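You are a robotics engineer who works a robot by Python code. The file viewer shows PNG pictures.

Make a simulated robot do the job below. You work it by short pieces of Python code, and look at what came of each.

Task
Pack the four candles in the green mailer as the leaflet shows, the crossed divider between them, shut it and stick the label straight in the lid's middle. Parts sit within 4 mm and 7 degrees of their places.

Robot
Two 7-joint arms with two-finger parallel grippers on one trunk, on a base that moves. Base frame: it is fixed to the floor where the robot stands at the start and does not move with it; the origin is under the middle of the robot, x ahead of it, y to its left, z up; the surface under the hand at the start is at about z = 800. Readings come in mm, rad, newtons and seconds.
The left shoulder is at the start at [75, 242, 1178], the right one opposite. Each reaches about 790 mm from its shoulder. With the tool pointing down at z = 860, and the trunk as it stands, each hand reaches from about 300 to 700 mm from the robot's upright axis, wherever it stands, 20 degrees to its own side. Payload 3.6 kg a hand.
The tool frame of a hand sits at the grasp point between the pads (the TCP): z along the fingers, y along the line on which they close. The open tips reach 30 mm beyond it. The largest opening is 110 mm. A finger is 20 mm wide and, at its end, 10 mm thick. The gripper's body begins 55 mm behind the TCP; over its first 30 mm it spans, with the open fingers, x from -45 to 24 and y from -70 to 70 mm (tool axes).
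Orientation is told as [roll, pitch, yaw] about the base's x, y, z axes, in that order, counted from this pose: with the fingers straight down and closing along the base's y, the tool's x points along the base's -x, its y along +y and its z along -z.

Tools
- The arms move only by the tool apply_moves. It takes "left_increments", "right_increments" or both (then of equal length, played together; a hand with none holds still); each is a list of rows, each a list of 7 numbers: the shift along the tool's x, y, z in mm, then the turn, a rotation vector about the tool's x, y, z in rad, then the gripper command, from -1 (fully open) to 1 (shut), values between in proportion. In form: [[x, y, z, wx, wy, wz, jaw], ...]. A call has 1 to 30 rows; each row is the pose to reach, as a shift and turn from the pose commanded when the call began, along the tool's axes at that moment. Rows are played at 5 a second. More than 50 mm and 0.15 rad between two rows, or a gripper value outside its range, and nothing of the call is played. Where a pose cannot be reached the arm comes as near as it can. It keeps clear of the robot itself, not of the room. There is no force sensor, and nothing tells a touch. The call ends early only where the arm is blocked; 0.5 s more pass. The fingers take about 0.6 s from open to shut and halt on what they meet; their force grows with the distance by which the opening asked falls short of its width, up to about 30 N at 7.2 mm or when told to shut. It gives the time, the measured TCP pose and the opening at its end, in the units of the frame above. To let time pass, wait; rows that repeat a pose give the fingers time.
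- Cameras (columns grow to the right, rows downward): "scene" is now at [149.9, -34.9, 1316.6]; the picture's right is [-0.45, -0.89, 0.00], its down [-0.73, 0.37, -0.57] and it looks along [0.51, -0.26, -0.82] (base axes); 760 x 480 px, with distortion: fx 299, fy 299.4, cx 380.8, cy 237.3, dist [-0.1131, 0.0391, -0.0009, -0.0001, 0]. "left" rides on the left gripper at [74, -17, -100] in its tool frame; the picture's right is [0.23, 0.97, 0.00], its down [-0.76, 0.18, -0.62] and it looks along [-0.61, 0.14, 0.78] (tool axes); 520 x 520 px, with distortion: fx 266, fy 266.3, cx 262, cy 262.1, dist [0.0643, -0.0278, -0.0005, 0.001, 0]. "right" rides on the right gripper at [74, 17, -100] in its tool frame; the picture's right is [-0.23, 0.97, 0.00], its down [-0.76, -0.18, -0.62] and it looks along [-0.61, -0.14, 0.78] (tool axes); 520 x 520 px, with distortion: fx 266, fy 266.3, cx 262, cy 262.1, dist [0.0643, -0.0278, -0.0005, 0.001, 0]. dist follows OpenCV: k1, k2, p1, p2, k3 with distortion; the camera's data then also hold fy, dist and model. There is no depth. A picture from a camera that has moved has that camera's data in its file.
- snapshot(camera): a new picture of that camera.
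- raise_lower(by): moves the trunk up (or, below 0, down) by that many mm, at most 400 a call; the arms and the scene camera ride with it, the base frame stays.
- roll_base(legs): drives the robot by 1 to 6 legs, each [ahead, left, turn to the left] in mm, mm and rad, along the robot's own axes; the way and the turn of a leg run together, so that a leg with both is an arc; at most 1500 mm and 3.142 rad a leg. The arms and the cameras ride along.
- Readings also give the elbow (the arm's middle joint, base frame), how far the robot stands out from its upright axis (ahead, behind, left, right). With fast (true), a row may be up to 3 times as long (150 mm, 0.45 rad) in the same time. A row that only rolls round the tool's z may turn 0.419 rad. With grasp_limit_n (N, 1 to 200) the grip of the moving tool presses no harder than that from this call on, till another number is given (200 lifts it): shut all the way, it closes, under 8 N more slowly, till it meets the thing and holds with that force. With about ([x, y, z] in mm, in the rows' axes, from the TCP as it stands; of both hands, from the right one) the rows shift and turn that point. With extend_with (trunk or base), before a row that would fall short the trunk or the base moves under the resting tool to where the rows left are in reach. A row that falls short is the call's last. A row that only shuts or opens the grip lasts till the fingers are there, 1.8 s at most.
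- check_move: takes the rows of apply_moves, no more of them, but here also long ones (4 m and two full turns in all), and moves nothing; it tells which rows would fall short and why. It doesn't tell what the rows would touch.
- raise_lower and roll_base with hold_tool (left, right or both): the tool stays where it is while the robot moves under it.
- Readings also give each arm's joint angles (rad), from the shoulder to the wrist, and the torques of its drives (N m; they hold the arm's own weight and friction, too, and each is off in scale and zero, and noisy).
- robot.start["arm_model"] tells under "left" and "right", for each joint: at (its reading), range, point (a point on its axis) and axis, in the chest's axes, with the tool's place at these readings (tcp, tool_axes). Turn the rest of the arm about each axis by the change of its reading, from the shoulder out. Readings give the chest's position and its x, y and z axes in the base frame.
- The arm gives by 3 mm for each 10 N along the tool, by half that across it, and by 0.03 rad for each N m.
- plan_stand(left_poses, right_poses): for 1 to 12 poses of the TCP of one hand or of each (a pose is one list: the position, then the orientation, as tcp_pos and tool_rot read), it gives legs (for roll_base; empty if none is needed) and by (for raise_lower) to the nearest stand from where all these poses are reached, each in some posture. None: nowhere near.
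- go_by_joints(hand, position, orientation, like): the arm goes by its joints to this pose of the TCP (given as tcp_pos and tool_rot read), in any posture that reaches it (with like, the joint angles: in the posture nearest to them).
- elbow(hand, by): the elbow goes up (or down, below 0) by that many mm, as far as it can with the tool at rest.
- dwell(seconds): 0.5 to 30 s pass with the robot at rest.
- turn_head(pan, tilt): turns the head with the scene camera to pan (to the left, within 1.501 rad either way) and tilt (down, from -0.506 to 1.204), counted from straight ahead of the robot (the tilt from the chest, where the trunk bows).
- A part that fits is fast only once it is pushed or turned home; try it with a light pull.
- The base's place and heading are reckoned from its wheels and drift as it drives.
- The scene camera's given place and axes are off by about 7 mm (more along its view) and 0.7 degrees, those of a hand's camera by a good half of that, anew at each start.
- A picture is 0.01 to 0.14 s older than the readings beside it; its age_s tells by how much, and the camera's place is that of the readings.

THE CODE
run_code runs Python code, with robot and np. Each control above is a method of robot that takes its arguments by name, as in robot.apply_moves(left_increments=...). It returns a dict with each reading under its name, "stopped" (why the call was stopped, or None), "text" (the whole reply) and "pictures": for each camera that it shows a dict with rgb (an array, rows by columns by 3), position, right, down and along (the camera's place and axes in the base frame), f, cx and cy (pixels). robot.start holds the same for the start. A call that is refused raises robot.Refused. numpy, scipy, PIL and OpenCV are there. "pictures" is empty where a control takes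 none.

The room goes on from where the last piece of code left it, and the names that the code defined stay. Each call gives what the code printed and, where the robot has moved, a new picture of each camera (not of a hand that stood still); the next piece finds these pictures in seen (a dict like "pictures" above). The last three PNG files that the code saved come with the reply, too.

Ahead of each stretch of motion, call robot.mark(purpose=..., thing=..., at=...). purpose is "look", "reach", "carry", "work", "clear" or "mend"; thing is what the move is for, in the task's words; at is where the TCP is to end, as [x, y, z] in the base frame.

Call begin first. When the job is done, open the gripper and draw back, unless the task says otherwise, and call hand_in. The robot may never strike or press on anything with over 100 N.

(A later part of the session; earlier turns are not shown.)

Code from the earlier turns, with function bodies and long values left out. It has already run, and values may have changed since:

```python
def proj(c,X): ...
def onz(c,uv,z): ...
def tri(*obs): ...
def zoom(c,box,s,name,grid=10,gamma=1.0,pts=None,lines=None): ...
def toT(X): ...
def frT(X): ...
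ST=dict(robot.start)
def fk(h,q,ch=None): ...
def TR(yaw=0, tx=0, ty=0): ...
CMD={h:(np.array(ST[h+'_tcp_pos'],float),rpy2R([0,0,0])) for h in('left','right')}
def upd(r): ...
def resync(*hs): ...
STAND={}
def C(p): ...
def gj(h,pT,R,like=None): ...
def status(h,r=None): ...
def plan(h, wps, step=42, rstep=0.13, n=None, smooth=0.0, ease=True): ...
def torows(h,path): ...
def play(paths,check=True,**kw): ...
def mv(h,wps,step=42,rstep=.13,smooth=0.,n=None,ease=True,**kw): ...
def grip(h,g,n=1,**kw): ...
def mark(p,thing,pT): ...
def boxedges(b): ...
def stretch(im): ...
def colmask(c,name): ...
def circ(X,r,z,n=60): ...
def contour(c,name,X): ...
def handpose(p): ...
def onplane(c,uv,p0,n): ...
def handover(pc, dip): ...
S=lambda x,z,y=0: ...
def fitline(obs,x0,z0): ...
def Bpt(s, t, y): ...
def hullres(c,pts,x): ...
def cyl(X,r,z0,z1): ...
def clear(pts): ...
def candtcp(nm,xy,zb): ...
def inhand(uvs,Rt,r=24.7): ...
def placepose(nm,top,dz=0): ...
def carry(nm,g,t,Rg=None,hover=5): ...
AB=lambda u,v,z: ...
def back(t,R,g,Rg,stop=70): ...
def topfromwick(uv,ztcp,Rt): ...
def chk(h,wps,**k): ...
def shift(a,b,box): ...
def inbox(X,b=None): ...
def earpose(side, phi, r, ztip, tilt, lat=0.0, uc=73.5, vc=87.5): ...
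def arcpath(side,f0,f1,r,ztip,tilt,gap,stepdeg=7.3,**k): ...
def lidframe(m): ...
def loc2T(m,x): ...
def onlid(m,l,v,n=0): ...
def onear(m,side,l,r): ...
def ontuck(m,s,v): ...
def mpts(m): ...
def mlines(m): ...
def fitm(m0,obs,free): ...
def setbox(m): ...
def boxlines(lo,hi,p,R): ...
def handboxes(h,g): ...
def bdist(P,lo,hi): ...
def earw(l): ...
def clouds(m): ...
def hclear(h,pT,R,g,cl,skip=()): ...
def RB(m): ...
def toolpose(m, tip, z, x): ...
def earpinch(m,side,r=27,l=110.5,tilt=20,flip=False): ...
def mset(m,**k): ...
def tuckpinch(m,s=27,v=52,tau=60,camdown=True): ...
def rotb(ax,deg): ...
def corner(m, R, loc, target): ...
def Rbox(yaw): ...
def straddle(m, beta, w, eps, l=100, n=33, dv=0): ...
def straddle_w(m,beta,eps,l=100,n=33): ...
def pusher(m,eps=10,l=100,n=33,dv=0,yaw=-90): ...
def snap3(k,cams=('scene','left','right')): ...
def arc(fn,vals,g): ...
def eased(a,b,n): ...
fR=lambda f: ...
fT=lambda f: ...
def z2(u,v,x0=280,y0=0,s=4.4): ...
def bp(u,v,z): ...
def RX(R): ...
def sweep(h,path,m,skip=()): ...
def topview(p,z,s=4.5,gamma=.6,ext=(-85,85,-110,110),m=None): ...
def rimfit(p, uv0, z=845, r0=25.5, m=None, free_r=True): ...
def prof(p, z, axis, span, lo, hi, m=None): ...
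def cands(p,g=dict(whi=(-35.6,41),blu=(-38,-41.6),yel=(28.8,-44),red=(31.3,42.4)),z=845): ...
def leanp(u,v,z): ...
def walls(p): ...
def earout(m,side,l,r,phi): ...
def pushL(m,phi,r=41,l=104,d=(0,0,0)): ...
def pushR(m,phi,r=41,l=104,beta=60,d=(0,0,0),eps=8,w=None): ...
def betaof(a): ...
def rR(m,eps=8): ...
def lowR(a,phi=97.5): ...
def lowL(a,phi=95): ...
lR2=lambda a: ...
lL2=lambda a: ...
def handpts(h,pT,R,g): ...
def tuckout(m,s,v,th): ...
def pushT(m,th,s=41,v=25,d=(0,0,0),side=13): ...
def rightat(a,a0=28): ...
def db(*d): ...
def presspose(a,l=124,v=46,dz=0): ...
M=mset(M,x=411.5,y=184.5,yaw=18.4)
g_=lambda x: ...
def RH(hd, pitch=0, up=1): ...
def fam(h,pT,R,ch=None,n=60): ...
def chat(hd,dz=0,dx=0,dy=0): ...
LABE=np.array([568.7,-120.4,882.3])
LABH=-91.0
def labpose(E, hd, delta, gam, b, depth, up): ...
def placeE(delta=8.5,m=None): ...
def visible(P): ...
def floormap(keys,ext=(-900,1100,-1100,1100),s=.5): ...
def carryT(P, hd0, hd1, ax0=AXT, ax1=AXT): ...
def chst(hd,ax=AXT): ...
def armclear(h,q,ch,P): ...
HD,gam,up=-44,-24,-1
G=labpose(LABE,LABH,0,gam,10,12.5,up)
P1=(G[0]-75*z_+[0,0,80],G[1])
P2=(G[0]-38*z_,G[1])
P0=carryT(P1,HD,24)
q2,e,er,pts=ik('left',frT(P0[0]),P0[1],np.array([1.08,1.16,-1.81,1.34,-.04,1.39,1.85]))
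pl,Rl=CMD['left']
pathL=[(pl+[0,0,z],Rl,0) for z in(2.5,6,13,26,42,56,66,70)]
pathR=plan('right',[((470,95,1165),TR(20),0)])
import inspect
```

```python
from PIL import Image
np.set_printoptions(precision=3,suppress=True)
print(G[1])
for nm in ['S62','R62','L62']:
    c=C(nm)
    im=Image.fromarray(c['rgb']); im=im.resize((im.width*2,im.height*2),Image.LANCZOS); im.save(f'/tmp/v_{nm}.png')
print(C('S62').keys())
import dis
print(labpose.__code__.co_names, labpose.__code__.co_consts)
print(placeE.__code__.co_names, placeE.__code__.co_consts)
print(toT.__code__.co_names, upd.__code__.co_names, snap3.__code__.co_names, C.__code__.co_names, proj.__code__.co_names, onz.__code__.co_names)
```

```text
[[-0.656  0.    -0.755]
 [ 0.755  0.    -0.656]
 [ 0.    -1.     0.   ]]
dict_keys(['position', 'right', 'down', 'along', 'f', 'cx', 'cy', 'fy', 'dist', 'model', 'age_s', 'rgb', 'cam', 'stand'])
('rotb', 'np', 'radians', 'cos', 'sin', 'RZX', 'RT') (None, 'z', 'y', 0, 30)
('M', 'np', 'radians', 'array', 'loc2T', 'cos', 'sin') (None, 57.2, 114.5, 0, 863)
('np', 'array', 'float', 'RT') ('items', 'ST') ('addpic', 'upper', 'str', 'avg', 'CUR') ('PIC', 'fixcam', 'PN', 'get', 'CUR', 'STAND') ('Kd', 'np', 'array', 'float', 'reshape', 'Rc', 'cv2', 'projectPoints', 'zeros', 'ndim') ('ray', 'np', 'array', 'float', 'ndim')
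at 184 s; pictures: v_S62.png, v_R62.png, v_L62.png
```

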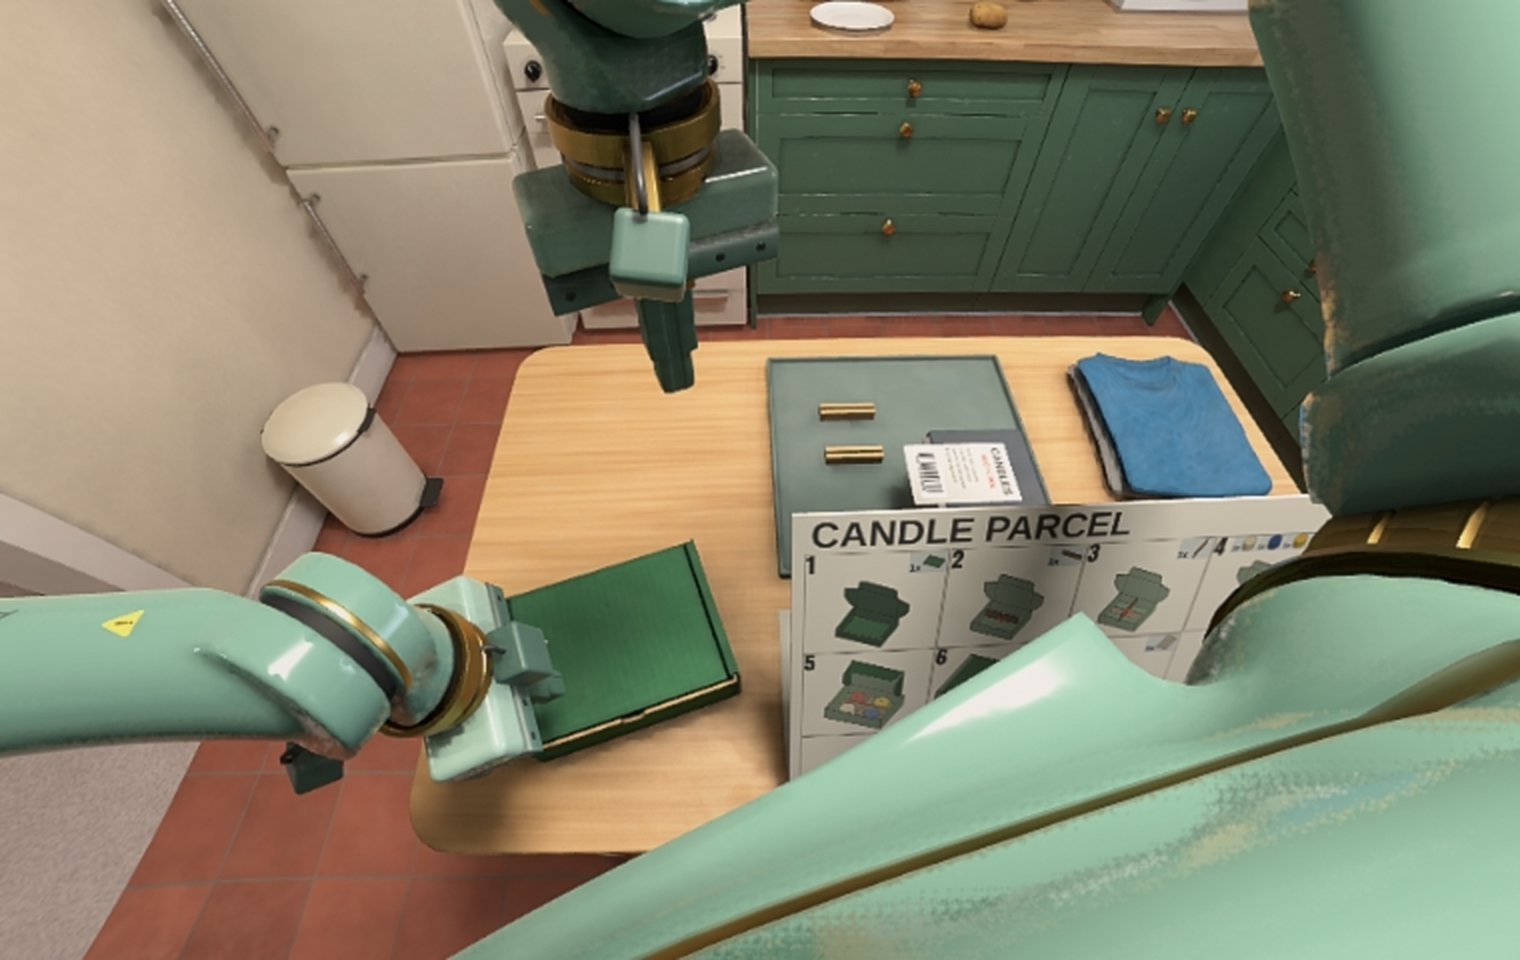

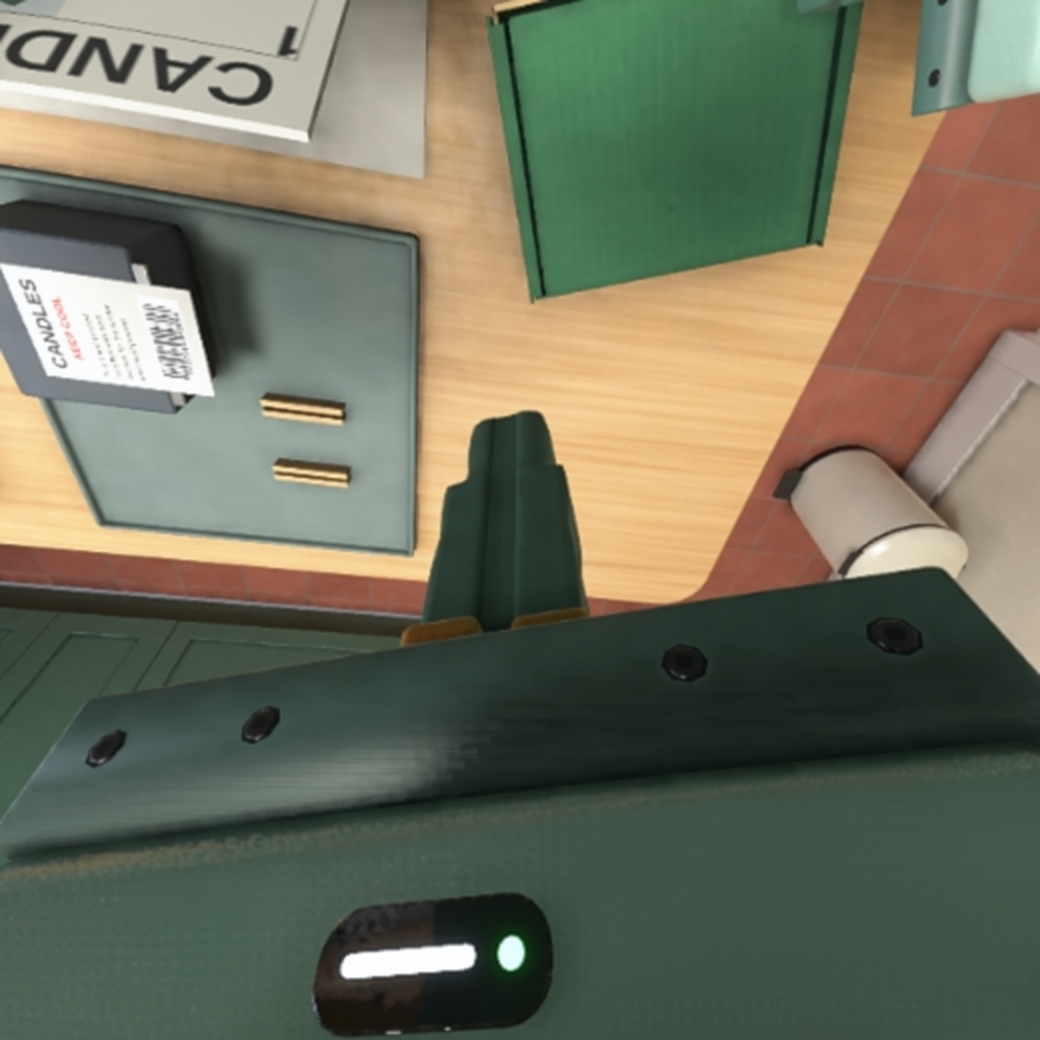

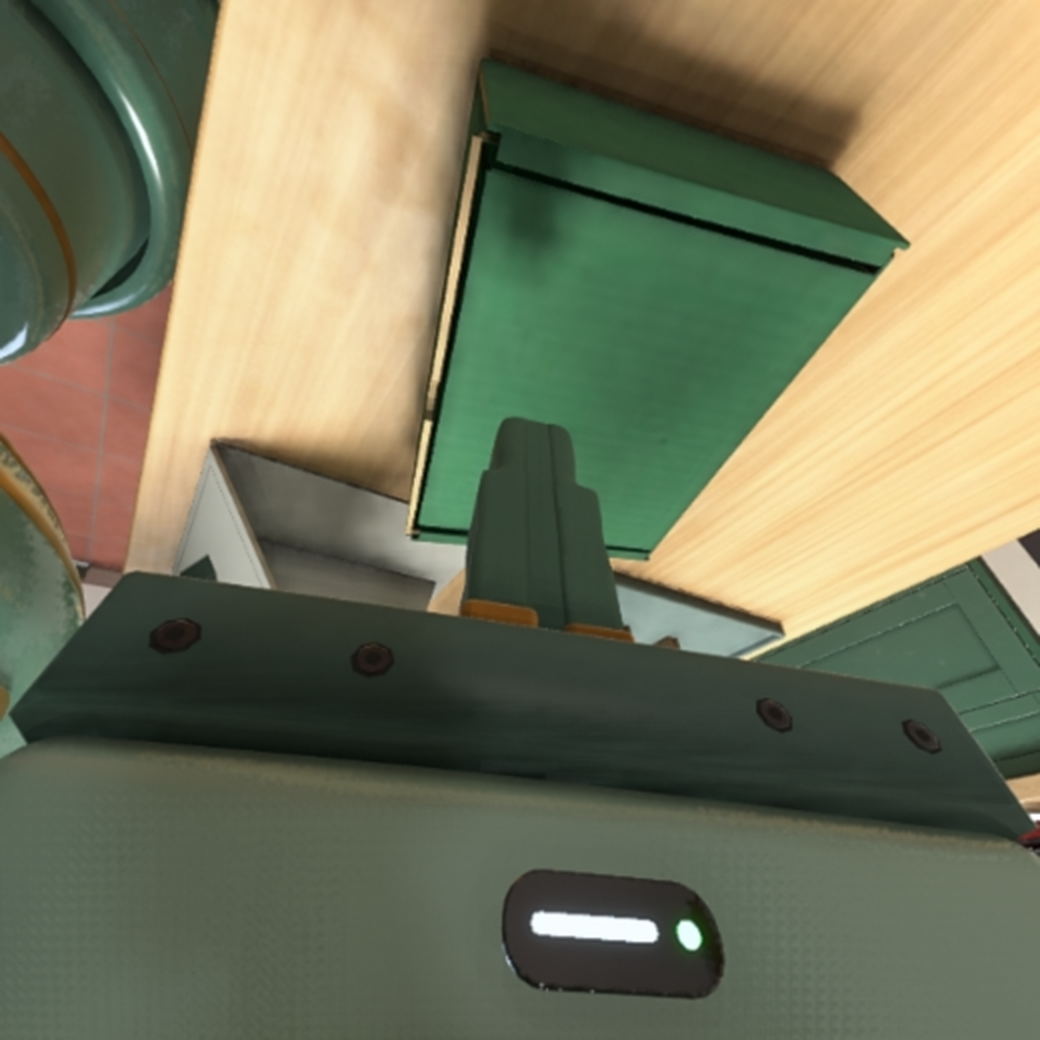

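```python
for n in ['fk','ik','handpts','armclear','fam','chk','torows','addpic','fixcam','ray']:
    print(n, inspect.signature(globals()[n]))
print(STAND)
q0=np.array(ST['left_joint angles'])
r=fk('left',q0); print(type(r),[np.shape(x) for x in r]); print(r[0])
for t in np.linspace(0,1,11):
    q=q0+(np.array(q2)-q0)*t
    r=fk('left',q)
    print(round(t,1),[np.round(x,1) for x in r[:1]], np.round(r[1][:,2],2), np.round(r[1][:,0],2))
```

```text
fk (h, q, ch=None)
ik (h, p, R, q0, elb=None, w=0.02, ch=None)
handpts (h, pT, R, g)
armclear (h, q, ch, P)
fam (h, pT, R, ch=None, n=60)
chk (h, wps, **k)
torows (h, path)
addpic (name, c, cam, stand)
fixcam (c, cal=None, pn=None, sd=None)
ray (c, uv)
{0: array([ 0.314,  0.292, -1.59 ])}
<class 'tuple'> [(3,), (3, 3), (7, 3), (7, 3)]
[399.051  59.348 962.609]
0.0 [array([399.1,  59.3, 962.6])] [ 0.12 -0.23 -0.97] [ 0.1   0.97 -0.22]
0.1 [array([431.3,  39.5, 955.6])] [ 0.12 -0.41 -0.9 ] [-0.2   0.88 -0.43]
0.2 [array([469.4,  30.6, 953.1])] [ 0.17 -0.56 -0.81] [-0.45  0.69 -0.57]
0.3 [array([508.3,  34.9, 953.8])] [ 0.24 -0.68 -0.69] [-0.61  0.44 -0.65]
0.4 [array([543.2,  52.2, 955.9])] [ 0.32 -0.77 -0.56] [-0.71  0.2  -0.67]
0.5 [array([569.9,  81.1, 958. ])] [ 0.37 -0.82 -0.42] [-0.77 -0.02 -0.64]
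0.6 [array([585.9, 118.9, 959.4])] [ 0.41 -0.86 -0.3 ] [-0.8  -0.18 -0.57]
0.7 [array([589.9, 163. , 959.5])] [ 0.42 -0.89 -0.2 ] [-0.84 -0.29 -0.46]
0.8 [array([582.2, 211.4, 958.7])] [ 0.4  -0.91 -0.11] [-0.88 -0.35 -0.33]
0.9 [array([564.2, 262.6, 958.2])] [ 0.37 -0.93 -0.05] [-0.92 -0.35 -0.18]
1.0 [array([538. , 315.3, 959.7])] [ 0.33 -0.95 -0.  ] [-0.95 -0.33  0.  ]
at 184 s; pictures: none, as the robot has not moved
```

```python
mark('reach','label',P0[0])
r=gj('left',P0[0],P0[1],like=q2)
status('left');status('right')
snap3(63)
```

```text
left t 187.7 tcp [364.157 507.272 962.4  ] err [0.055 0.297 0.1  ] [ 0.583  0.543 -1.613] gap 0.0 
   q [ 1.07  1.16 -1.78  1.34 -0.05  1.39  1.87] elb [  43.624  582.066 1170.7  ] [500, 670, 633, 588, 358] chest [134.8, 0.5, 1260.6] STOP: None
left t 187.7 tcp [364.157 507.272 962.4  ] err [0.055 0.297 0.1  ] [ 0.583  0.543 -1.613] gap 0.0 
   q [ 1.07  1.16 -1.78  1.34 -0.05  1.39  1.87] elb [  43.624  582.066 1170.7  ] [500, 670, 633, 588, 358] chest [134.8, 0.5, 1260.6] STOP: None
right t 187.7 tcp [ 469.992   95.74  1165.4  ] err [-0.008  0.74   0.4  ] [-0.516 -4.442 -2.191] gap 0.0 
   q [ 2.08  0.57 -1.71  2.07  2.48 -1.8   2.09] elb [ 525.463 -186.937 1371.4  ] [252, 333, 310, 259, 244] chest [134.8, 0.5, 1260.6] STOP: None
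at 188 s; pictures: scene, left
```

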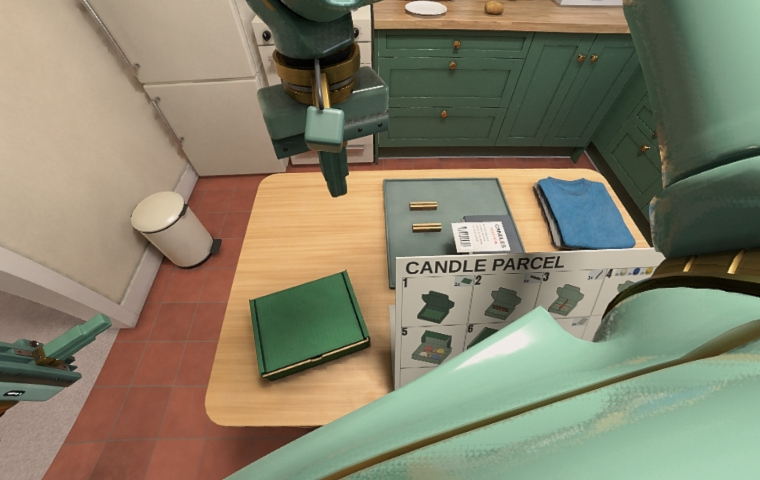

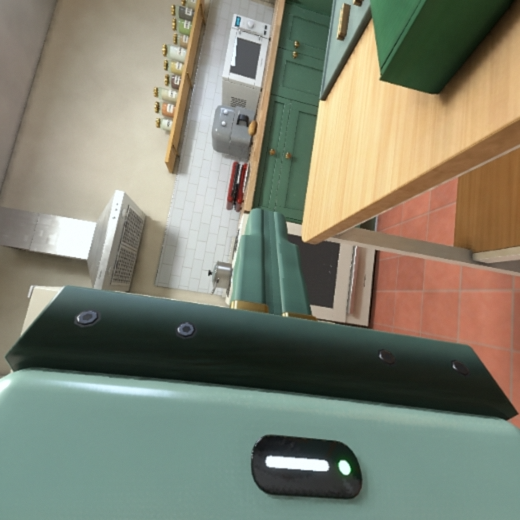

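```python
mark('reach','label',P1[0])
r=robot.roll_base(legs=[[0,0,-1.187]])
upd(r); resync('left','right')
print(r['stopped'], r['robot x, y, heading'], r['chest position'])
status('left');status('right')
CUR=2
snap3(64)
```

```text
None [101.2, 0.0, -1.212] [112.4, -30.7, 1261.5]
left t 191.0 tcp [623.708 -48.399 962.9  ] err [0. 0. 0.] [0. 0. 0.] gap 0.0 
   q [ 1.07  1.16 -1.78  1.34 -0.05  1.39  1.87] elb [ 581.935  280.221 1171.4  ] [254, 310, 299, 284, 196] chest [112.4, -30.7, 1261.5] STOP: None
right t 191.0 tcp [ 275.919 -293.224 1166.2  ] err [0. 0. 0.] [0. 0. 0.] gap 0.0 
   q [ 2.08  0.57 -1.71  2.07  2.48 -1.8   2.09] elb [  33.657 -446.842 1367.9  ] [491, 428, 330, 281, 476] chest [112.4, -30.7, 1261.5] STOP: None
at 191 s; pictures: scene, right, left
```

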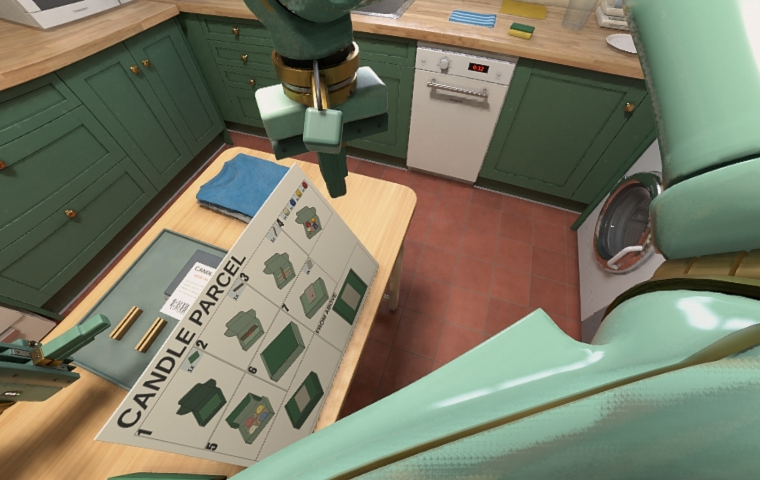

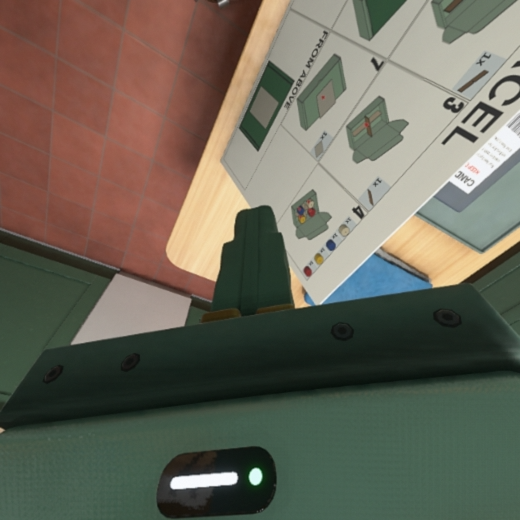

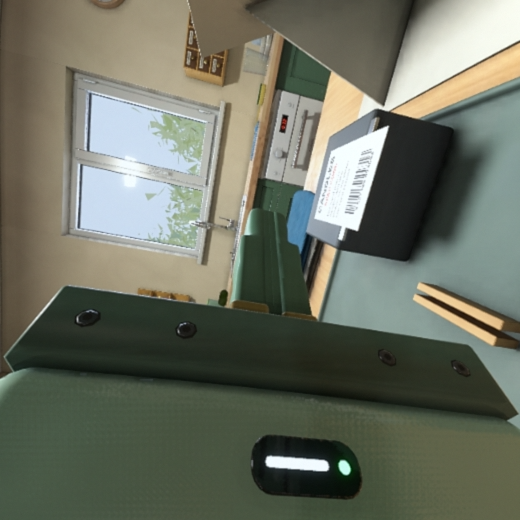

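```python
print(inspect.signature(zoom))
def crop(nm,box,s,fn,gamma=1.0):
    c=C(nm); im=Image.fromarray(c['rgb']).crop(box); im=im.resize((im.width*s,im.height*s),Image.BICUBIC)
    if gamma!=1: im=Image.fromarray((255*(np.array(im)/255.)**gamma).astype('uint8'))
    from PIL import ImageDraw
    d=ImageDraw.Draw(im)
    for x in range((box[0]//10+1)*10,box[2],10):
        d.line([((x-box[0]+.5)*s,0),((x-box[0]+.5)*s,6)],fill='red'); d.text(((x-box[0]+.5)*s-8,8),str(x),fill='red')
    for y in range((box[1]//10+1)*10,box[3],10):
        d.line([(0,(y-box[1]+.5)*s),(6,(y-box[1]+.5)*s)],fill='red'); d.text((8,(y-box[1]+.5)*s-5),str(y),fill='red')
    im.save(fn); return im
crop('L64',(295,100,415,260),7,'/tmp/a.png')
crop('S64',(150,235,260,335),9,'/tmp/b.png')
crop('R64',(225,10,400,170),6,'/tmp/c.png')
```

```text
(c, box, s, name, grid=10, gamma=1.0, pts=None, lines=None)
at 191 s; pictures: a.png, b.png, c.png
```

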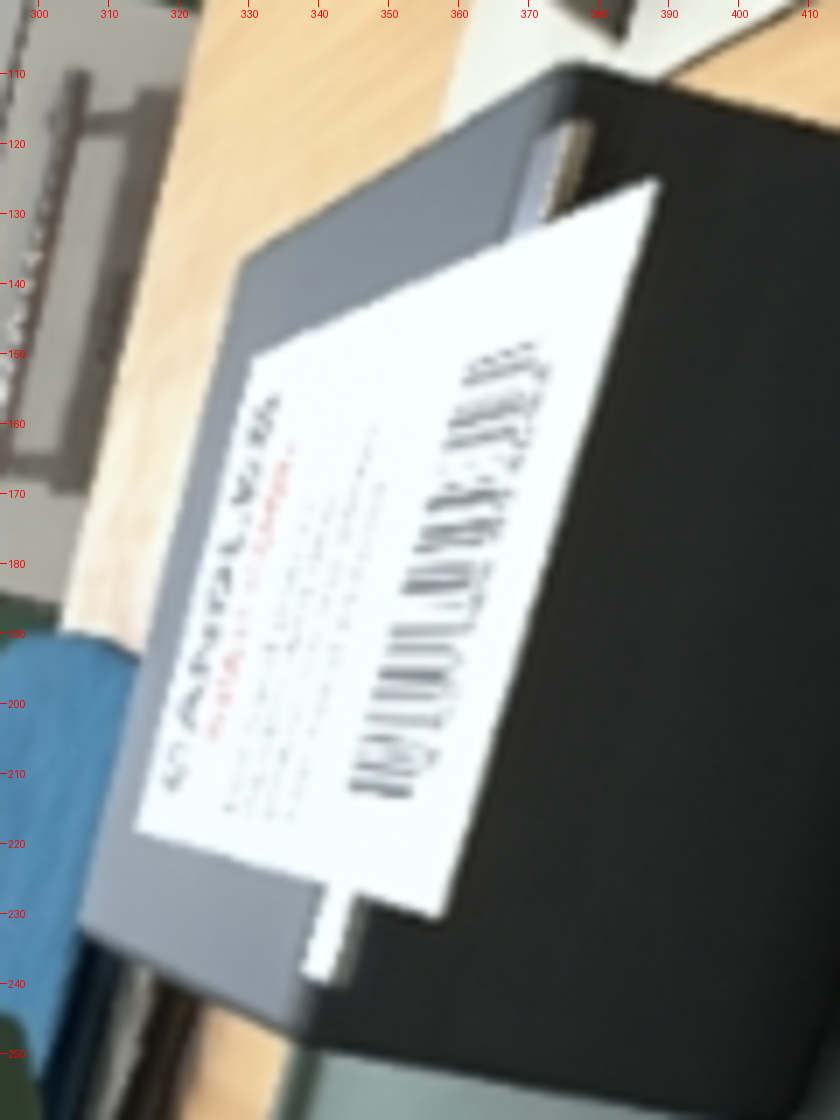

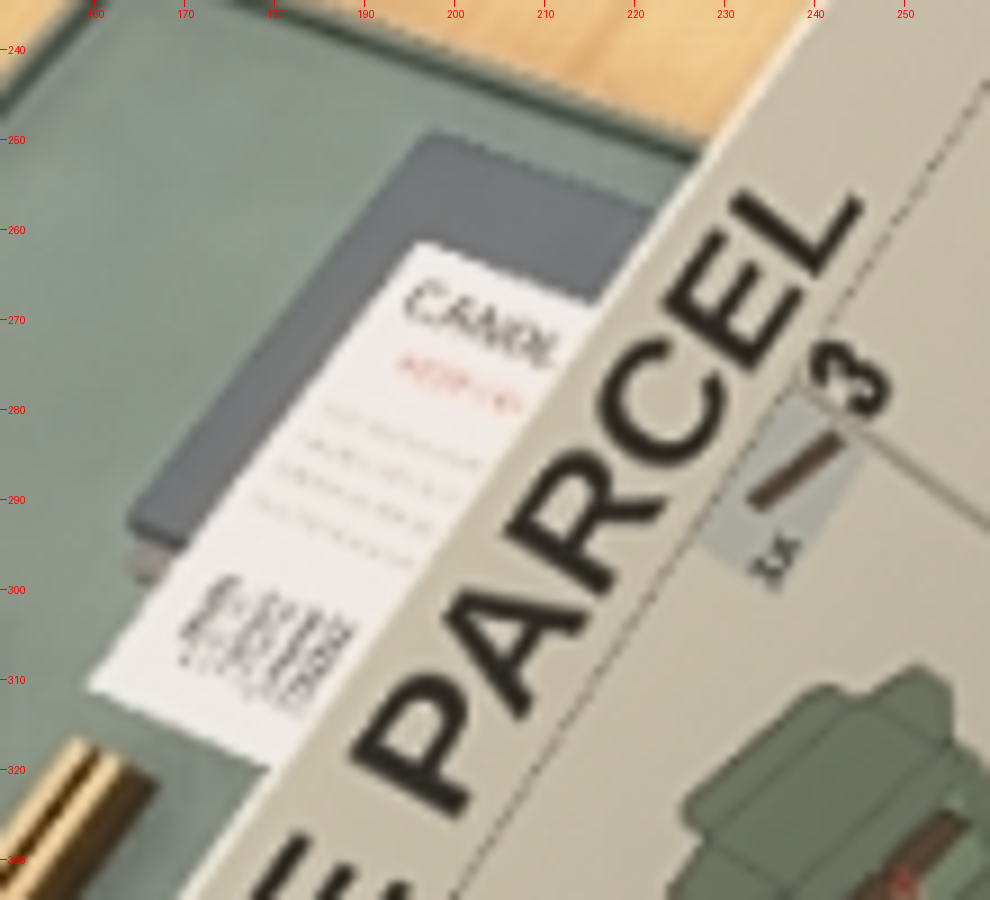

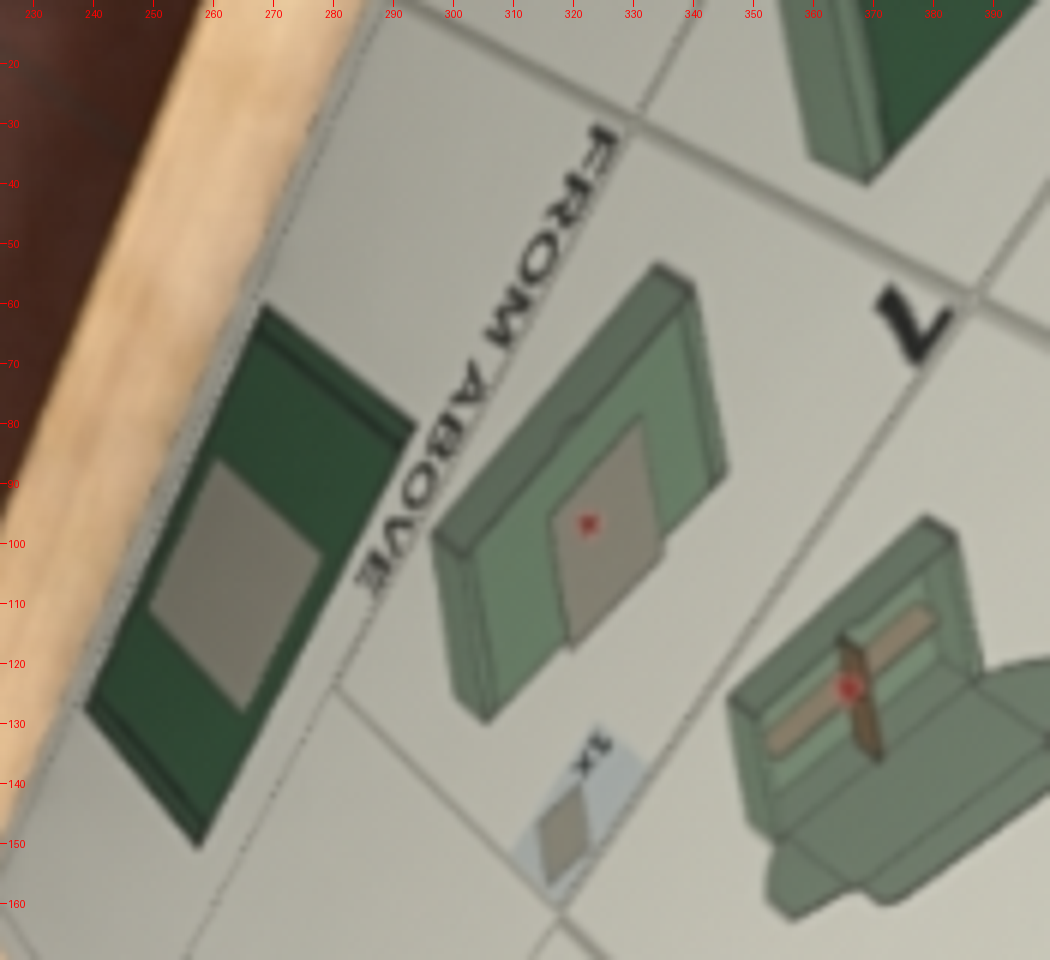

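```python
from scipy.optimize import least_squares
def labc(x,W=76,Ln=114.5):
    E=np.array(x[:3]); h=np.radians(x[3]); pit=np.radians(x[4]) if len(x)>4 else 0; rol=np.radians(x[5]) if len(x)>5 else 0
    a=np.array([np.cos(h)*np.cos(pit),np.sin(h)*np.cos(pit),-np.sin(pit)]); l=np.array([-np.sin(h),np.cos(h),0.]); n=np.cross(a,l); l=l*np.cos(rol)+n*np.sin(rol)
    return dict(nL=E+l*W/2,nR=E-l*W/2,fL=E+a*Ln+l*W/2,fR=E+a*Ln-l*W/2)
c=C('L64'); print(c['position'], toT(c['position']))
print(proj(c,LABE), proj(c,frT(LABE)))
```

```text
[ 580.917 -175.409  981.674] [602.039  76.036 981.674]
[806.052 234.803] [374.845 182.836]
at 191 s; pictures: none, as the robot has not moved
```

```python
obs=[('L64','nR',(388.8,124.9)),('L64','nL',(357.7,230.8)),('L64','fR',(330.5,150.7)),('L64','fL',(313.7,218.0))]
obsS=[('S64','nL',(158.8,311.2)),('S64','fL',(195.8,261.2))]
def fitlab(obs,x0,free=None,W=76,Ln=114.5):
    def f(x):
        P=labc(x,W,Ln); return np.concatenate([proj(C(n),frT(P[k]))-np.array(uv) for n,k,uv in obs])
    s=least_squares(f,x0); return s.x,s.fun
x,res=fitlab(obs,[*LABE,LABH]); print(x,res)
x,res=fitlab(obs,[*LABE,LABH,0,0]); print(x,res)
x,res=fitlab(obs+obsS,[*LABE,LABH]); print(x,res)
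for n,k,uv in obs+obsS: print(n,k,toT(onz(C(n),uv,882.3)))
print(labc([*LABE,LABH]))
```

```text
[ 567.026 -123.267  883.601  -91.418] [-0.175 -0.382 -0.719  0.068  0.811  0.106  0.541  0.441]
[ 566.852 -124.382  882.676  -91.46    -0.718   -0.238] [ 0.024  0.04  -0.027 -0.052 -0.03  -0.092  0.033  0.111]
[ 566.702 -124.441  883.019  -91.372] [-0.245 -0.206 -0.573 -0.358  0.968  0.201  0.766  0.282 -0.611 -0.544 -0.194  0.016]
L64 nR [ 528.43 -124.54  882.3 ]
L64 nL [ 604.88  -125.729  882.3  ]
L64 fR [ 524.543 -244.015  882.3  ]
L64 fL [ 601.799 -245.39   882.3  ]
S64 nL [ 603.418 -124.955  882.3  ]
S64 fL [ 602.198 -240.225  882.3  ]
{'nL': array([ 606.694, -121.063,  882.3  ]), 'nR': array([ 530.706, -119.737,  882.3  ]), 'fL': array([ 604.696, -235.546,  882.3  ]), 'fR': array([ 528.707, -234.219,  882.3  ])}
at 191 s; pictures: none, as the robot has not moved
```

```python
crop('L64',(400,265,520,355),8,'/tmp/a.png')
crop('S64',(100,295,180,360),12,'/tmp/b.png')
crop('R62',(120,185,190,255),12,'/tmp/c.png')
```

```text
at 191 s; pictures: a.png, b.png, c.png
```

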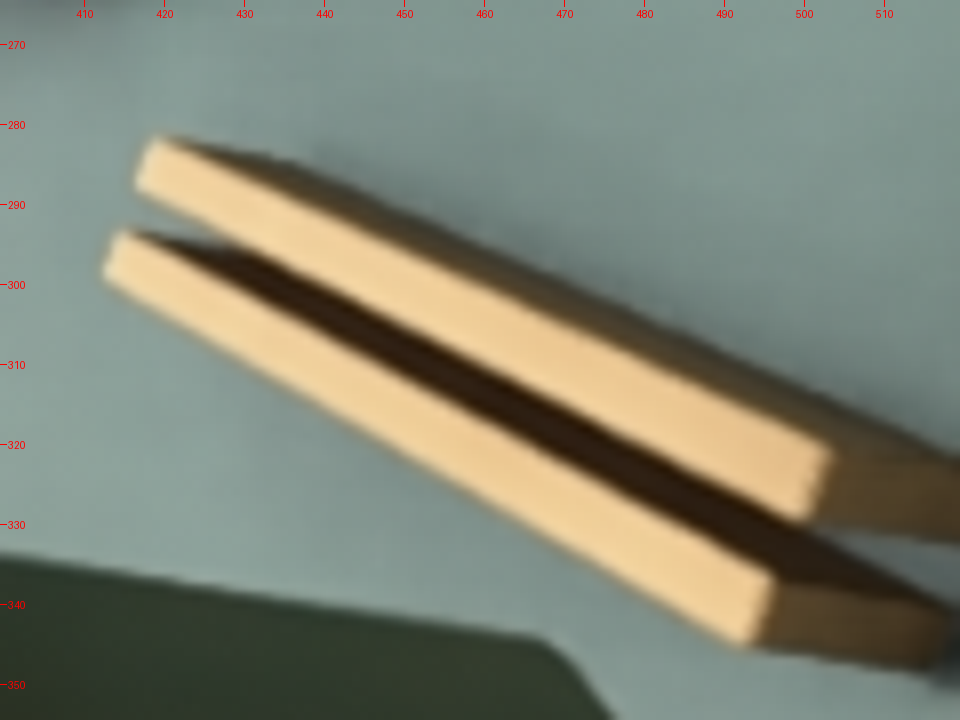

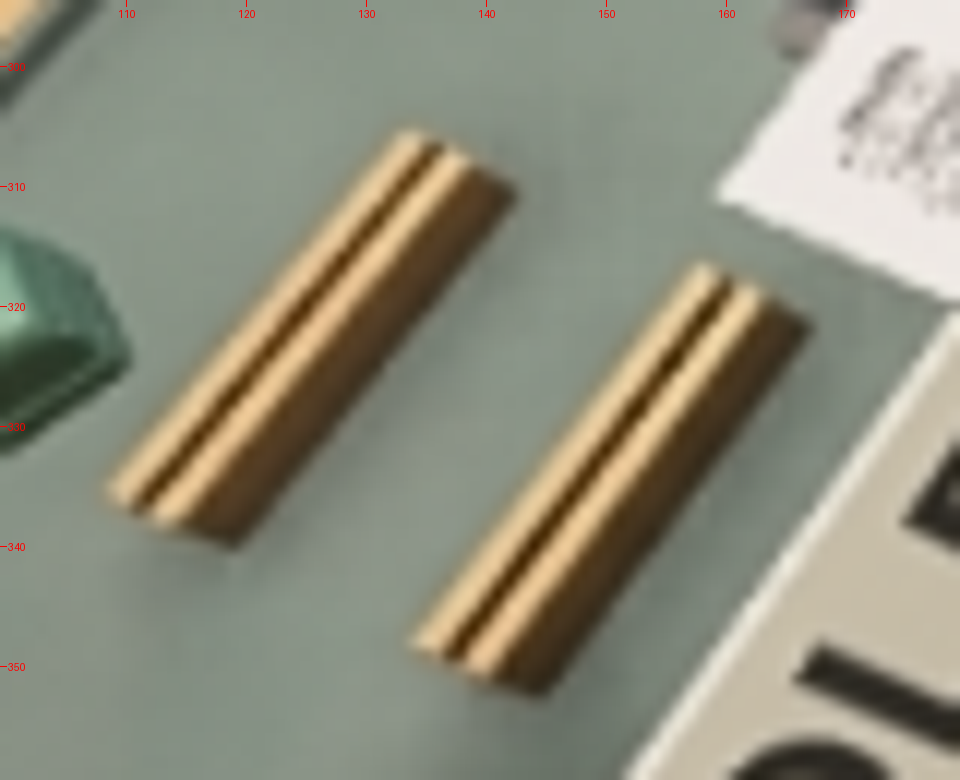

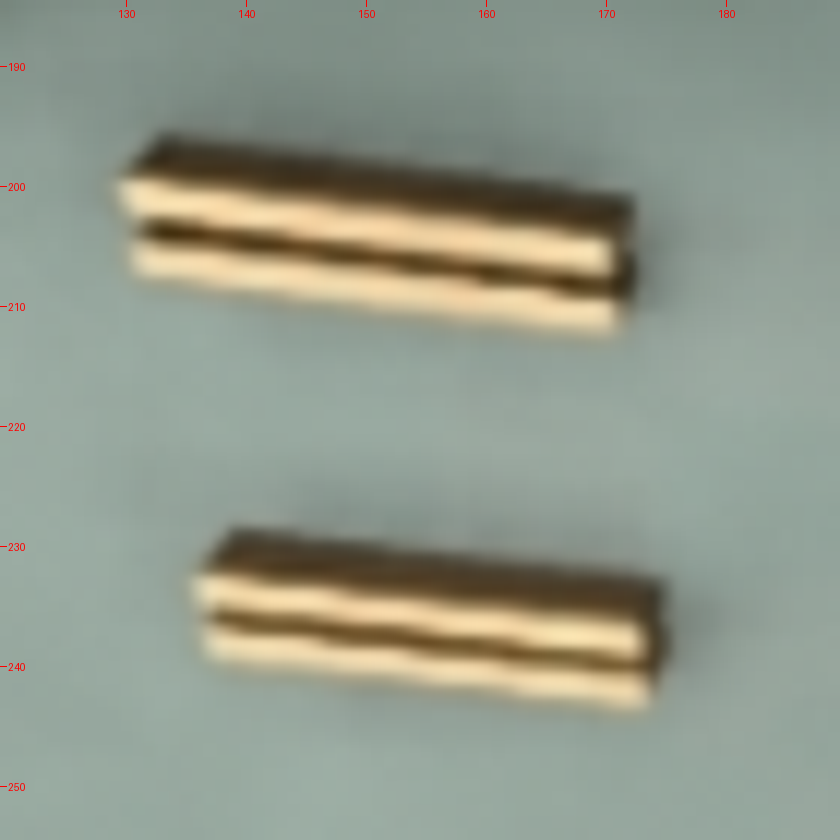

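```python
def triT(*o):
    r=tri(*[(C(n),uv) for n,uv in o]); 
    return (toT(r[0]),r[1]) if isinstance(r,tuple) else toT(r)
print(triT(('L64',(419,281.3)),('S64',(163.4,318.8))))
print(triT(('L64',(412.3,299)),('S64',(158,316.2))))
print(triT(('L64',(503.5,320.8)),('S64',(140,351))))
print(triT(('L64',(492.5,345)),('S64',(133.5,348))))
# height from base corner
b=toT(onz(C('S64'),(145,352.5),807.5)); print(b)
for z in (815,820,825,830): print(z,toT(onz(C('S64'),(140,351),z)))
b=toT(onz(C('S64'),(119,340.2),807.5)); print(b)
for z in (815,820,825,830): print(z,toT(onz(C('S64'),(114,338.3),z)),toT(onz(C('S64'),(108.3,335.4),z)),toT(onz(C('S64'),(133.5,305),z)))
LABE2=np.array([566.7,-124.6,882.5]); LABH2=-91.4
G=labpose(LABE2,LABH2,0,gam,10,12.5,up)
zT=toT(G[1][:,2]); print(G,zT)
P2=(G[0]-38*zT,G[1])
for P in (P2,G):
    hp=handpts('left',P[0],P[1],16)
    print(type(hp))
    if isinstance(hp,dict):
        for k,v in hp.items(): print(k,v.min(0),v.max(0))
```

```text
(array([ 634.982, -121.431,  822.37 ]), [array([ 0.1, -0. ]), array([-0., -0.])])
(array([ 650.566, -122.203,  822.171]), [array([ 0.4, -0.2]), array([-0.1, -0.1])])
(array([636.825, -51.979, 821.797]), [array([ 0.8, -0.2]), array([-0.1, -0.2])])
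(array([652.188, -52.003, 822.964]), [array([-0.1,  0. ]), array([0., 0.])])
[636.399 -52.521 807.5  ]
815 [642.113 -51.605 815.   ]
820 [637.91  -51.746 820.   ]
825 [633.708 -51.887 825.   ]
830 [629.506 -52.028 830.   ]
[706.791 -53.89  807.5  ]
815 [712.777 -53.635 815.   ] [728.952 -54.331 815.   ] [ 727.149 -124.754  815.   ]
820 [707.968 -53.759 820.   ] [724.005 -54.449 820.   ] [ 722.217 -124.268  820.   ]
825 [703.16  -53.882 825.   ] [719.057 -54.566 825.   ] [ 717.285 -123.781  825.   ]
830 [698.351 -54.006 830.   ] [714.11  -54.684 830.   ] [ 712.353 -123.295  830.   ]
(array([ 589.26 , -110.241,  882.5  ]), array([[-0.651,  0.   , -0.759],
       [ 0.759,  0.   , -0.651],
       [ 0.   , -1.   ,  0.   ]])) [-0.429 -0.903  0.   ]
<class 'numpy.ndarray'>
<class 'numpy.ndarray'>
at 191 s; pictures: none, as the robot has not moved
```

```python
G=labpose(LABE2+[0,0,0.3],LABH2,3,gam,10,12.5,up)
zT=toT(G[1][:,2]); zh=zT*[1,1,0]; zh/=np.linalg.norm(zh)
P2=(G[0]-36*zh+[0,0,1.5],G[1])
wps=[(P2[0],P2[1],16),(G[0],G[1],16)]
path=plan('left',wps,step=22,smooth=0.0)
for p,R,g in path: print(toT(p),round(g,1))
ck=robot.check_move(left_increments=torows('left',path)); print(ck['text'][:500])
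hp=handpts('left',G[0],G[1],16); print(hp.min(0),hp.max(0))
```

```text
[621.387 -51.987 953.388] 2.0
[617.166 -58.51  936.093] 5.5
[612.946 -65.032 918.798] 9.1
[608.725 -71.555 901.503] 12.6
[604.307 -78.611 885.04 ] 16.0
[596.173 -95.719 884.251] 16.0
[ 591.293 -105.984  883.777] 16.0
[ 589.259 -110.261  883.58 ] 16.0
every row is in reach
[ 542.094 -142.627  831.773] [733.474 124.802 943.772]
at 191 s; pictures: scene
```

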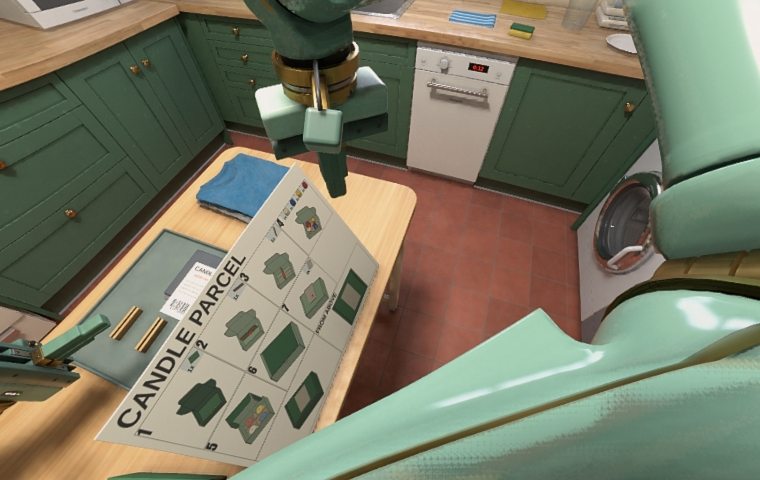

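```python
mark('reach','label',G[0])
path=[(p,R,16) for p,R,g in path]
r=play({'left':path})
status('left')
snap3(65)
```

```text
left t 193.0 tcp [ 589.247 -110.155  884.3  ] err [-0.012  0.106  0.72 ] [-5.638  4.553  3.839] gap 15.8 
   q [ 0.94  0.91 -1.76  1.17  0.05  1.26  1.82] elb [ 573.84   222.432 1115.1  ] [216, 252, 254, 280, 174] chest [112.7, -30.5, 1261.5] STOP: None
left t 193.0 tcp [ 589.247 -110.155  884.3  ] err [-0.012  0.106  0.72 ] [-5.638  4.553  3.839] gap 15.8 
   q [ 0.94  0.91 -1.76  1.17  0.05  1.26  1.82] elb [ 573.84   222.432 1115.1  ] [216, 252, 254, 280, 174] chest [112.7, -30.5, 1261.5] STOP: None
at 193 s; pictures: scene, left
```

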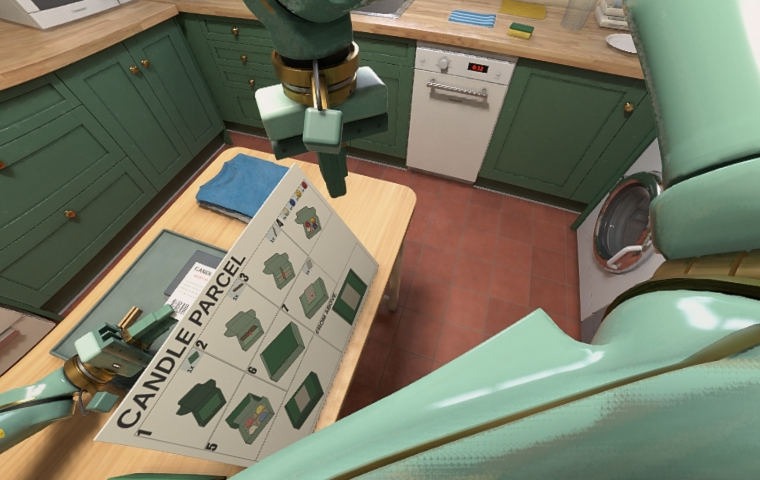

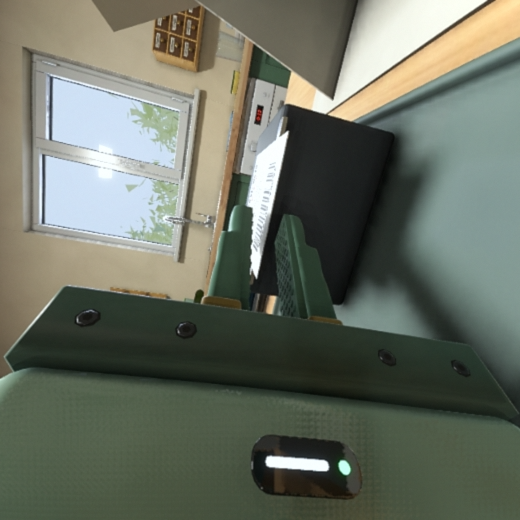

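```python
crop('L65',(205,95,335,320),5,'/tmp/a.png',0.7)
crop('S65',(130,255,225,345),10,'/tmp/b.png',0.8)
P=labc([*LABE2,LABH2])
for k,v in P.items(): print(k,proj(C('L65'),frT(v)))
```

```text
nL [256.732 278.728]
nR [289.019 128.856]
fL [242.085 239.413]
fR [258.159 155.587]
at 193 s; pictures: a.png, b.png
```

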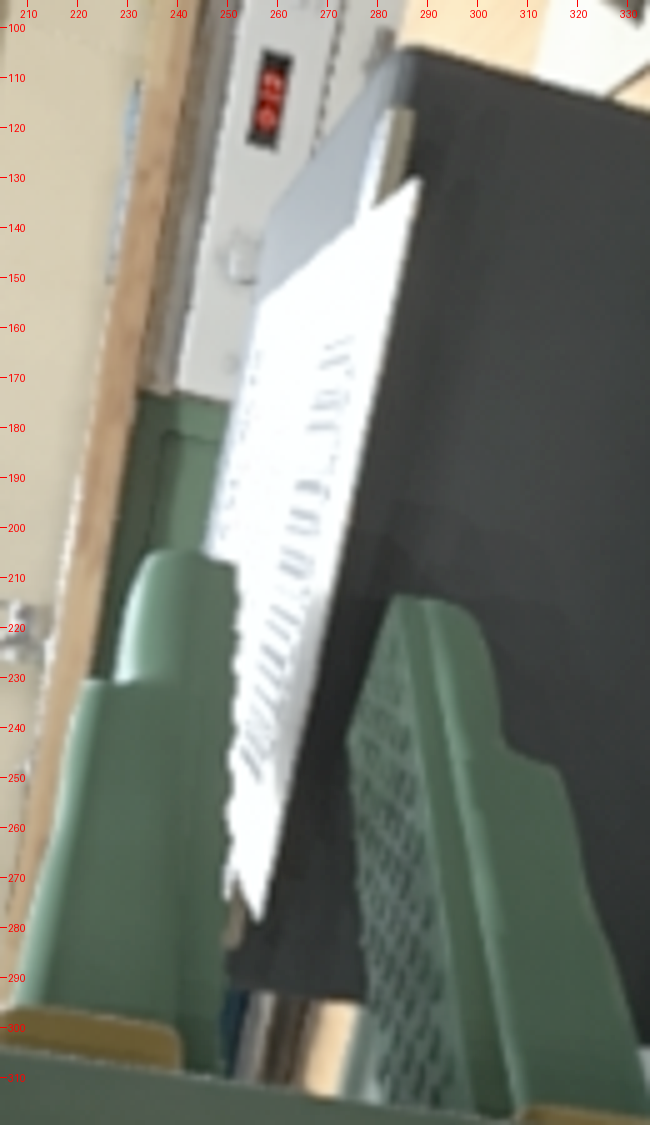

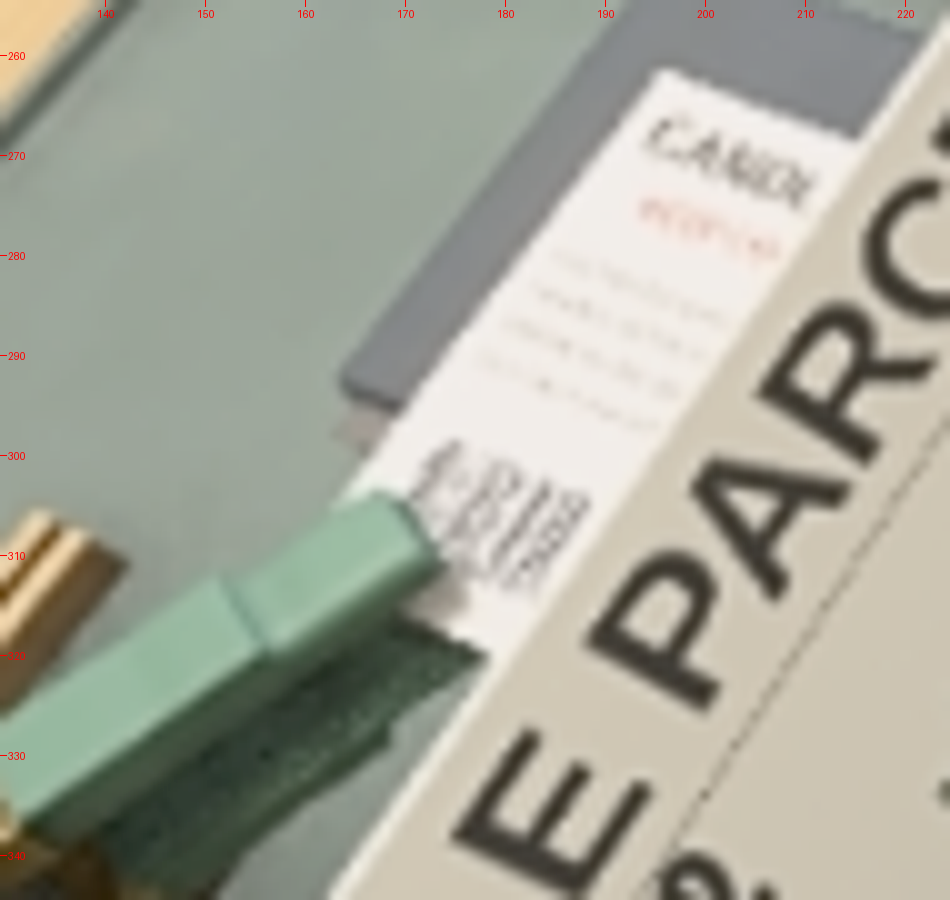

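```python
mark('reach','label',G[0])
r=grip('left',0,n=2,grasp_limit_n=200)
status('left'); snap3(66,('left','scene'))
ax=np.array([np.cos(np.radians(LABH2)),np.sin(np.radians(LABH2)),0])
Q1=G[0]-ax*22+[0,0,22]
mark('carry','label',Q1)
r=mv('left',[(Q1,G[1],0)],step=7)
status('left'); snap3(67,('left','scene'))
crop('L66',(205,95,335,320),4,'/tmp/a.png',0.7)
```

```text
left t 193.7 tcp [ 588.16  -109.435  886.   ] err [-1.099  0.826  2.42 ] [-7.723 -2.2    2.796] gap 0.4 
   q [ 0.94  0.92 -1.76  1.18  0.05  1.26  1.81] elb [ 574.6    224.412 1115.1  ] [218, 253, 254, 279, 174] chest [112.5, -30.3, 1261.5] STOP: None
left t 193.7 tcp [ 588.16  -109.435  886.   ] err [-1.099  0.826  2.42 ] [-7.723 -2.2    2.796] gap 0.4 
   q [ 0.94  0.92 -1.76  1.18  0.05  1.26  1.81] elb [ 574.6    224.412 1115.1  ] [218, 253, 254, 279, 174] chest [112.5, -30.3, 1261.5] STOP: None
left t 195.3 tcp [589.69  -88.284 906.2  ] err [-0.107 -0.017  0.62 ] [ 0.316 -1.573  5.664] gap 0.4 
   q [ 0.96  1.01 -1.76  1.3   0.04  1.23  1.84] elb [ 581.317  247.435 1133.6  ] [234, 273, 264, 269, 177] chest [112.7, -30.4, 1261.5] STOP: None
left t 195.3 tcp [589.69  -88.284 906.2  ] err [-0.107 -0.017  0.62 ] [ 0.316 -1.573  5.664] gap 0.4 
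   q [ 0.96  1.01 -1.76  1.3   0.04  1.23  1.84] elb [ 581.317  247.435 1133.6  ] [234, 273, 264, 269, 177] chest [112.7, -30.4, 1261.5] STOP: None
at 195 s; pictures: scene, left, a.png
```

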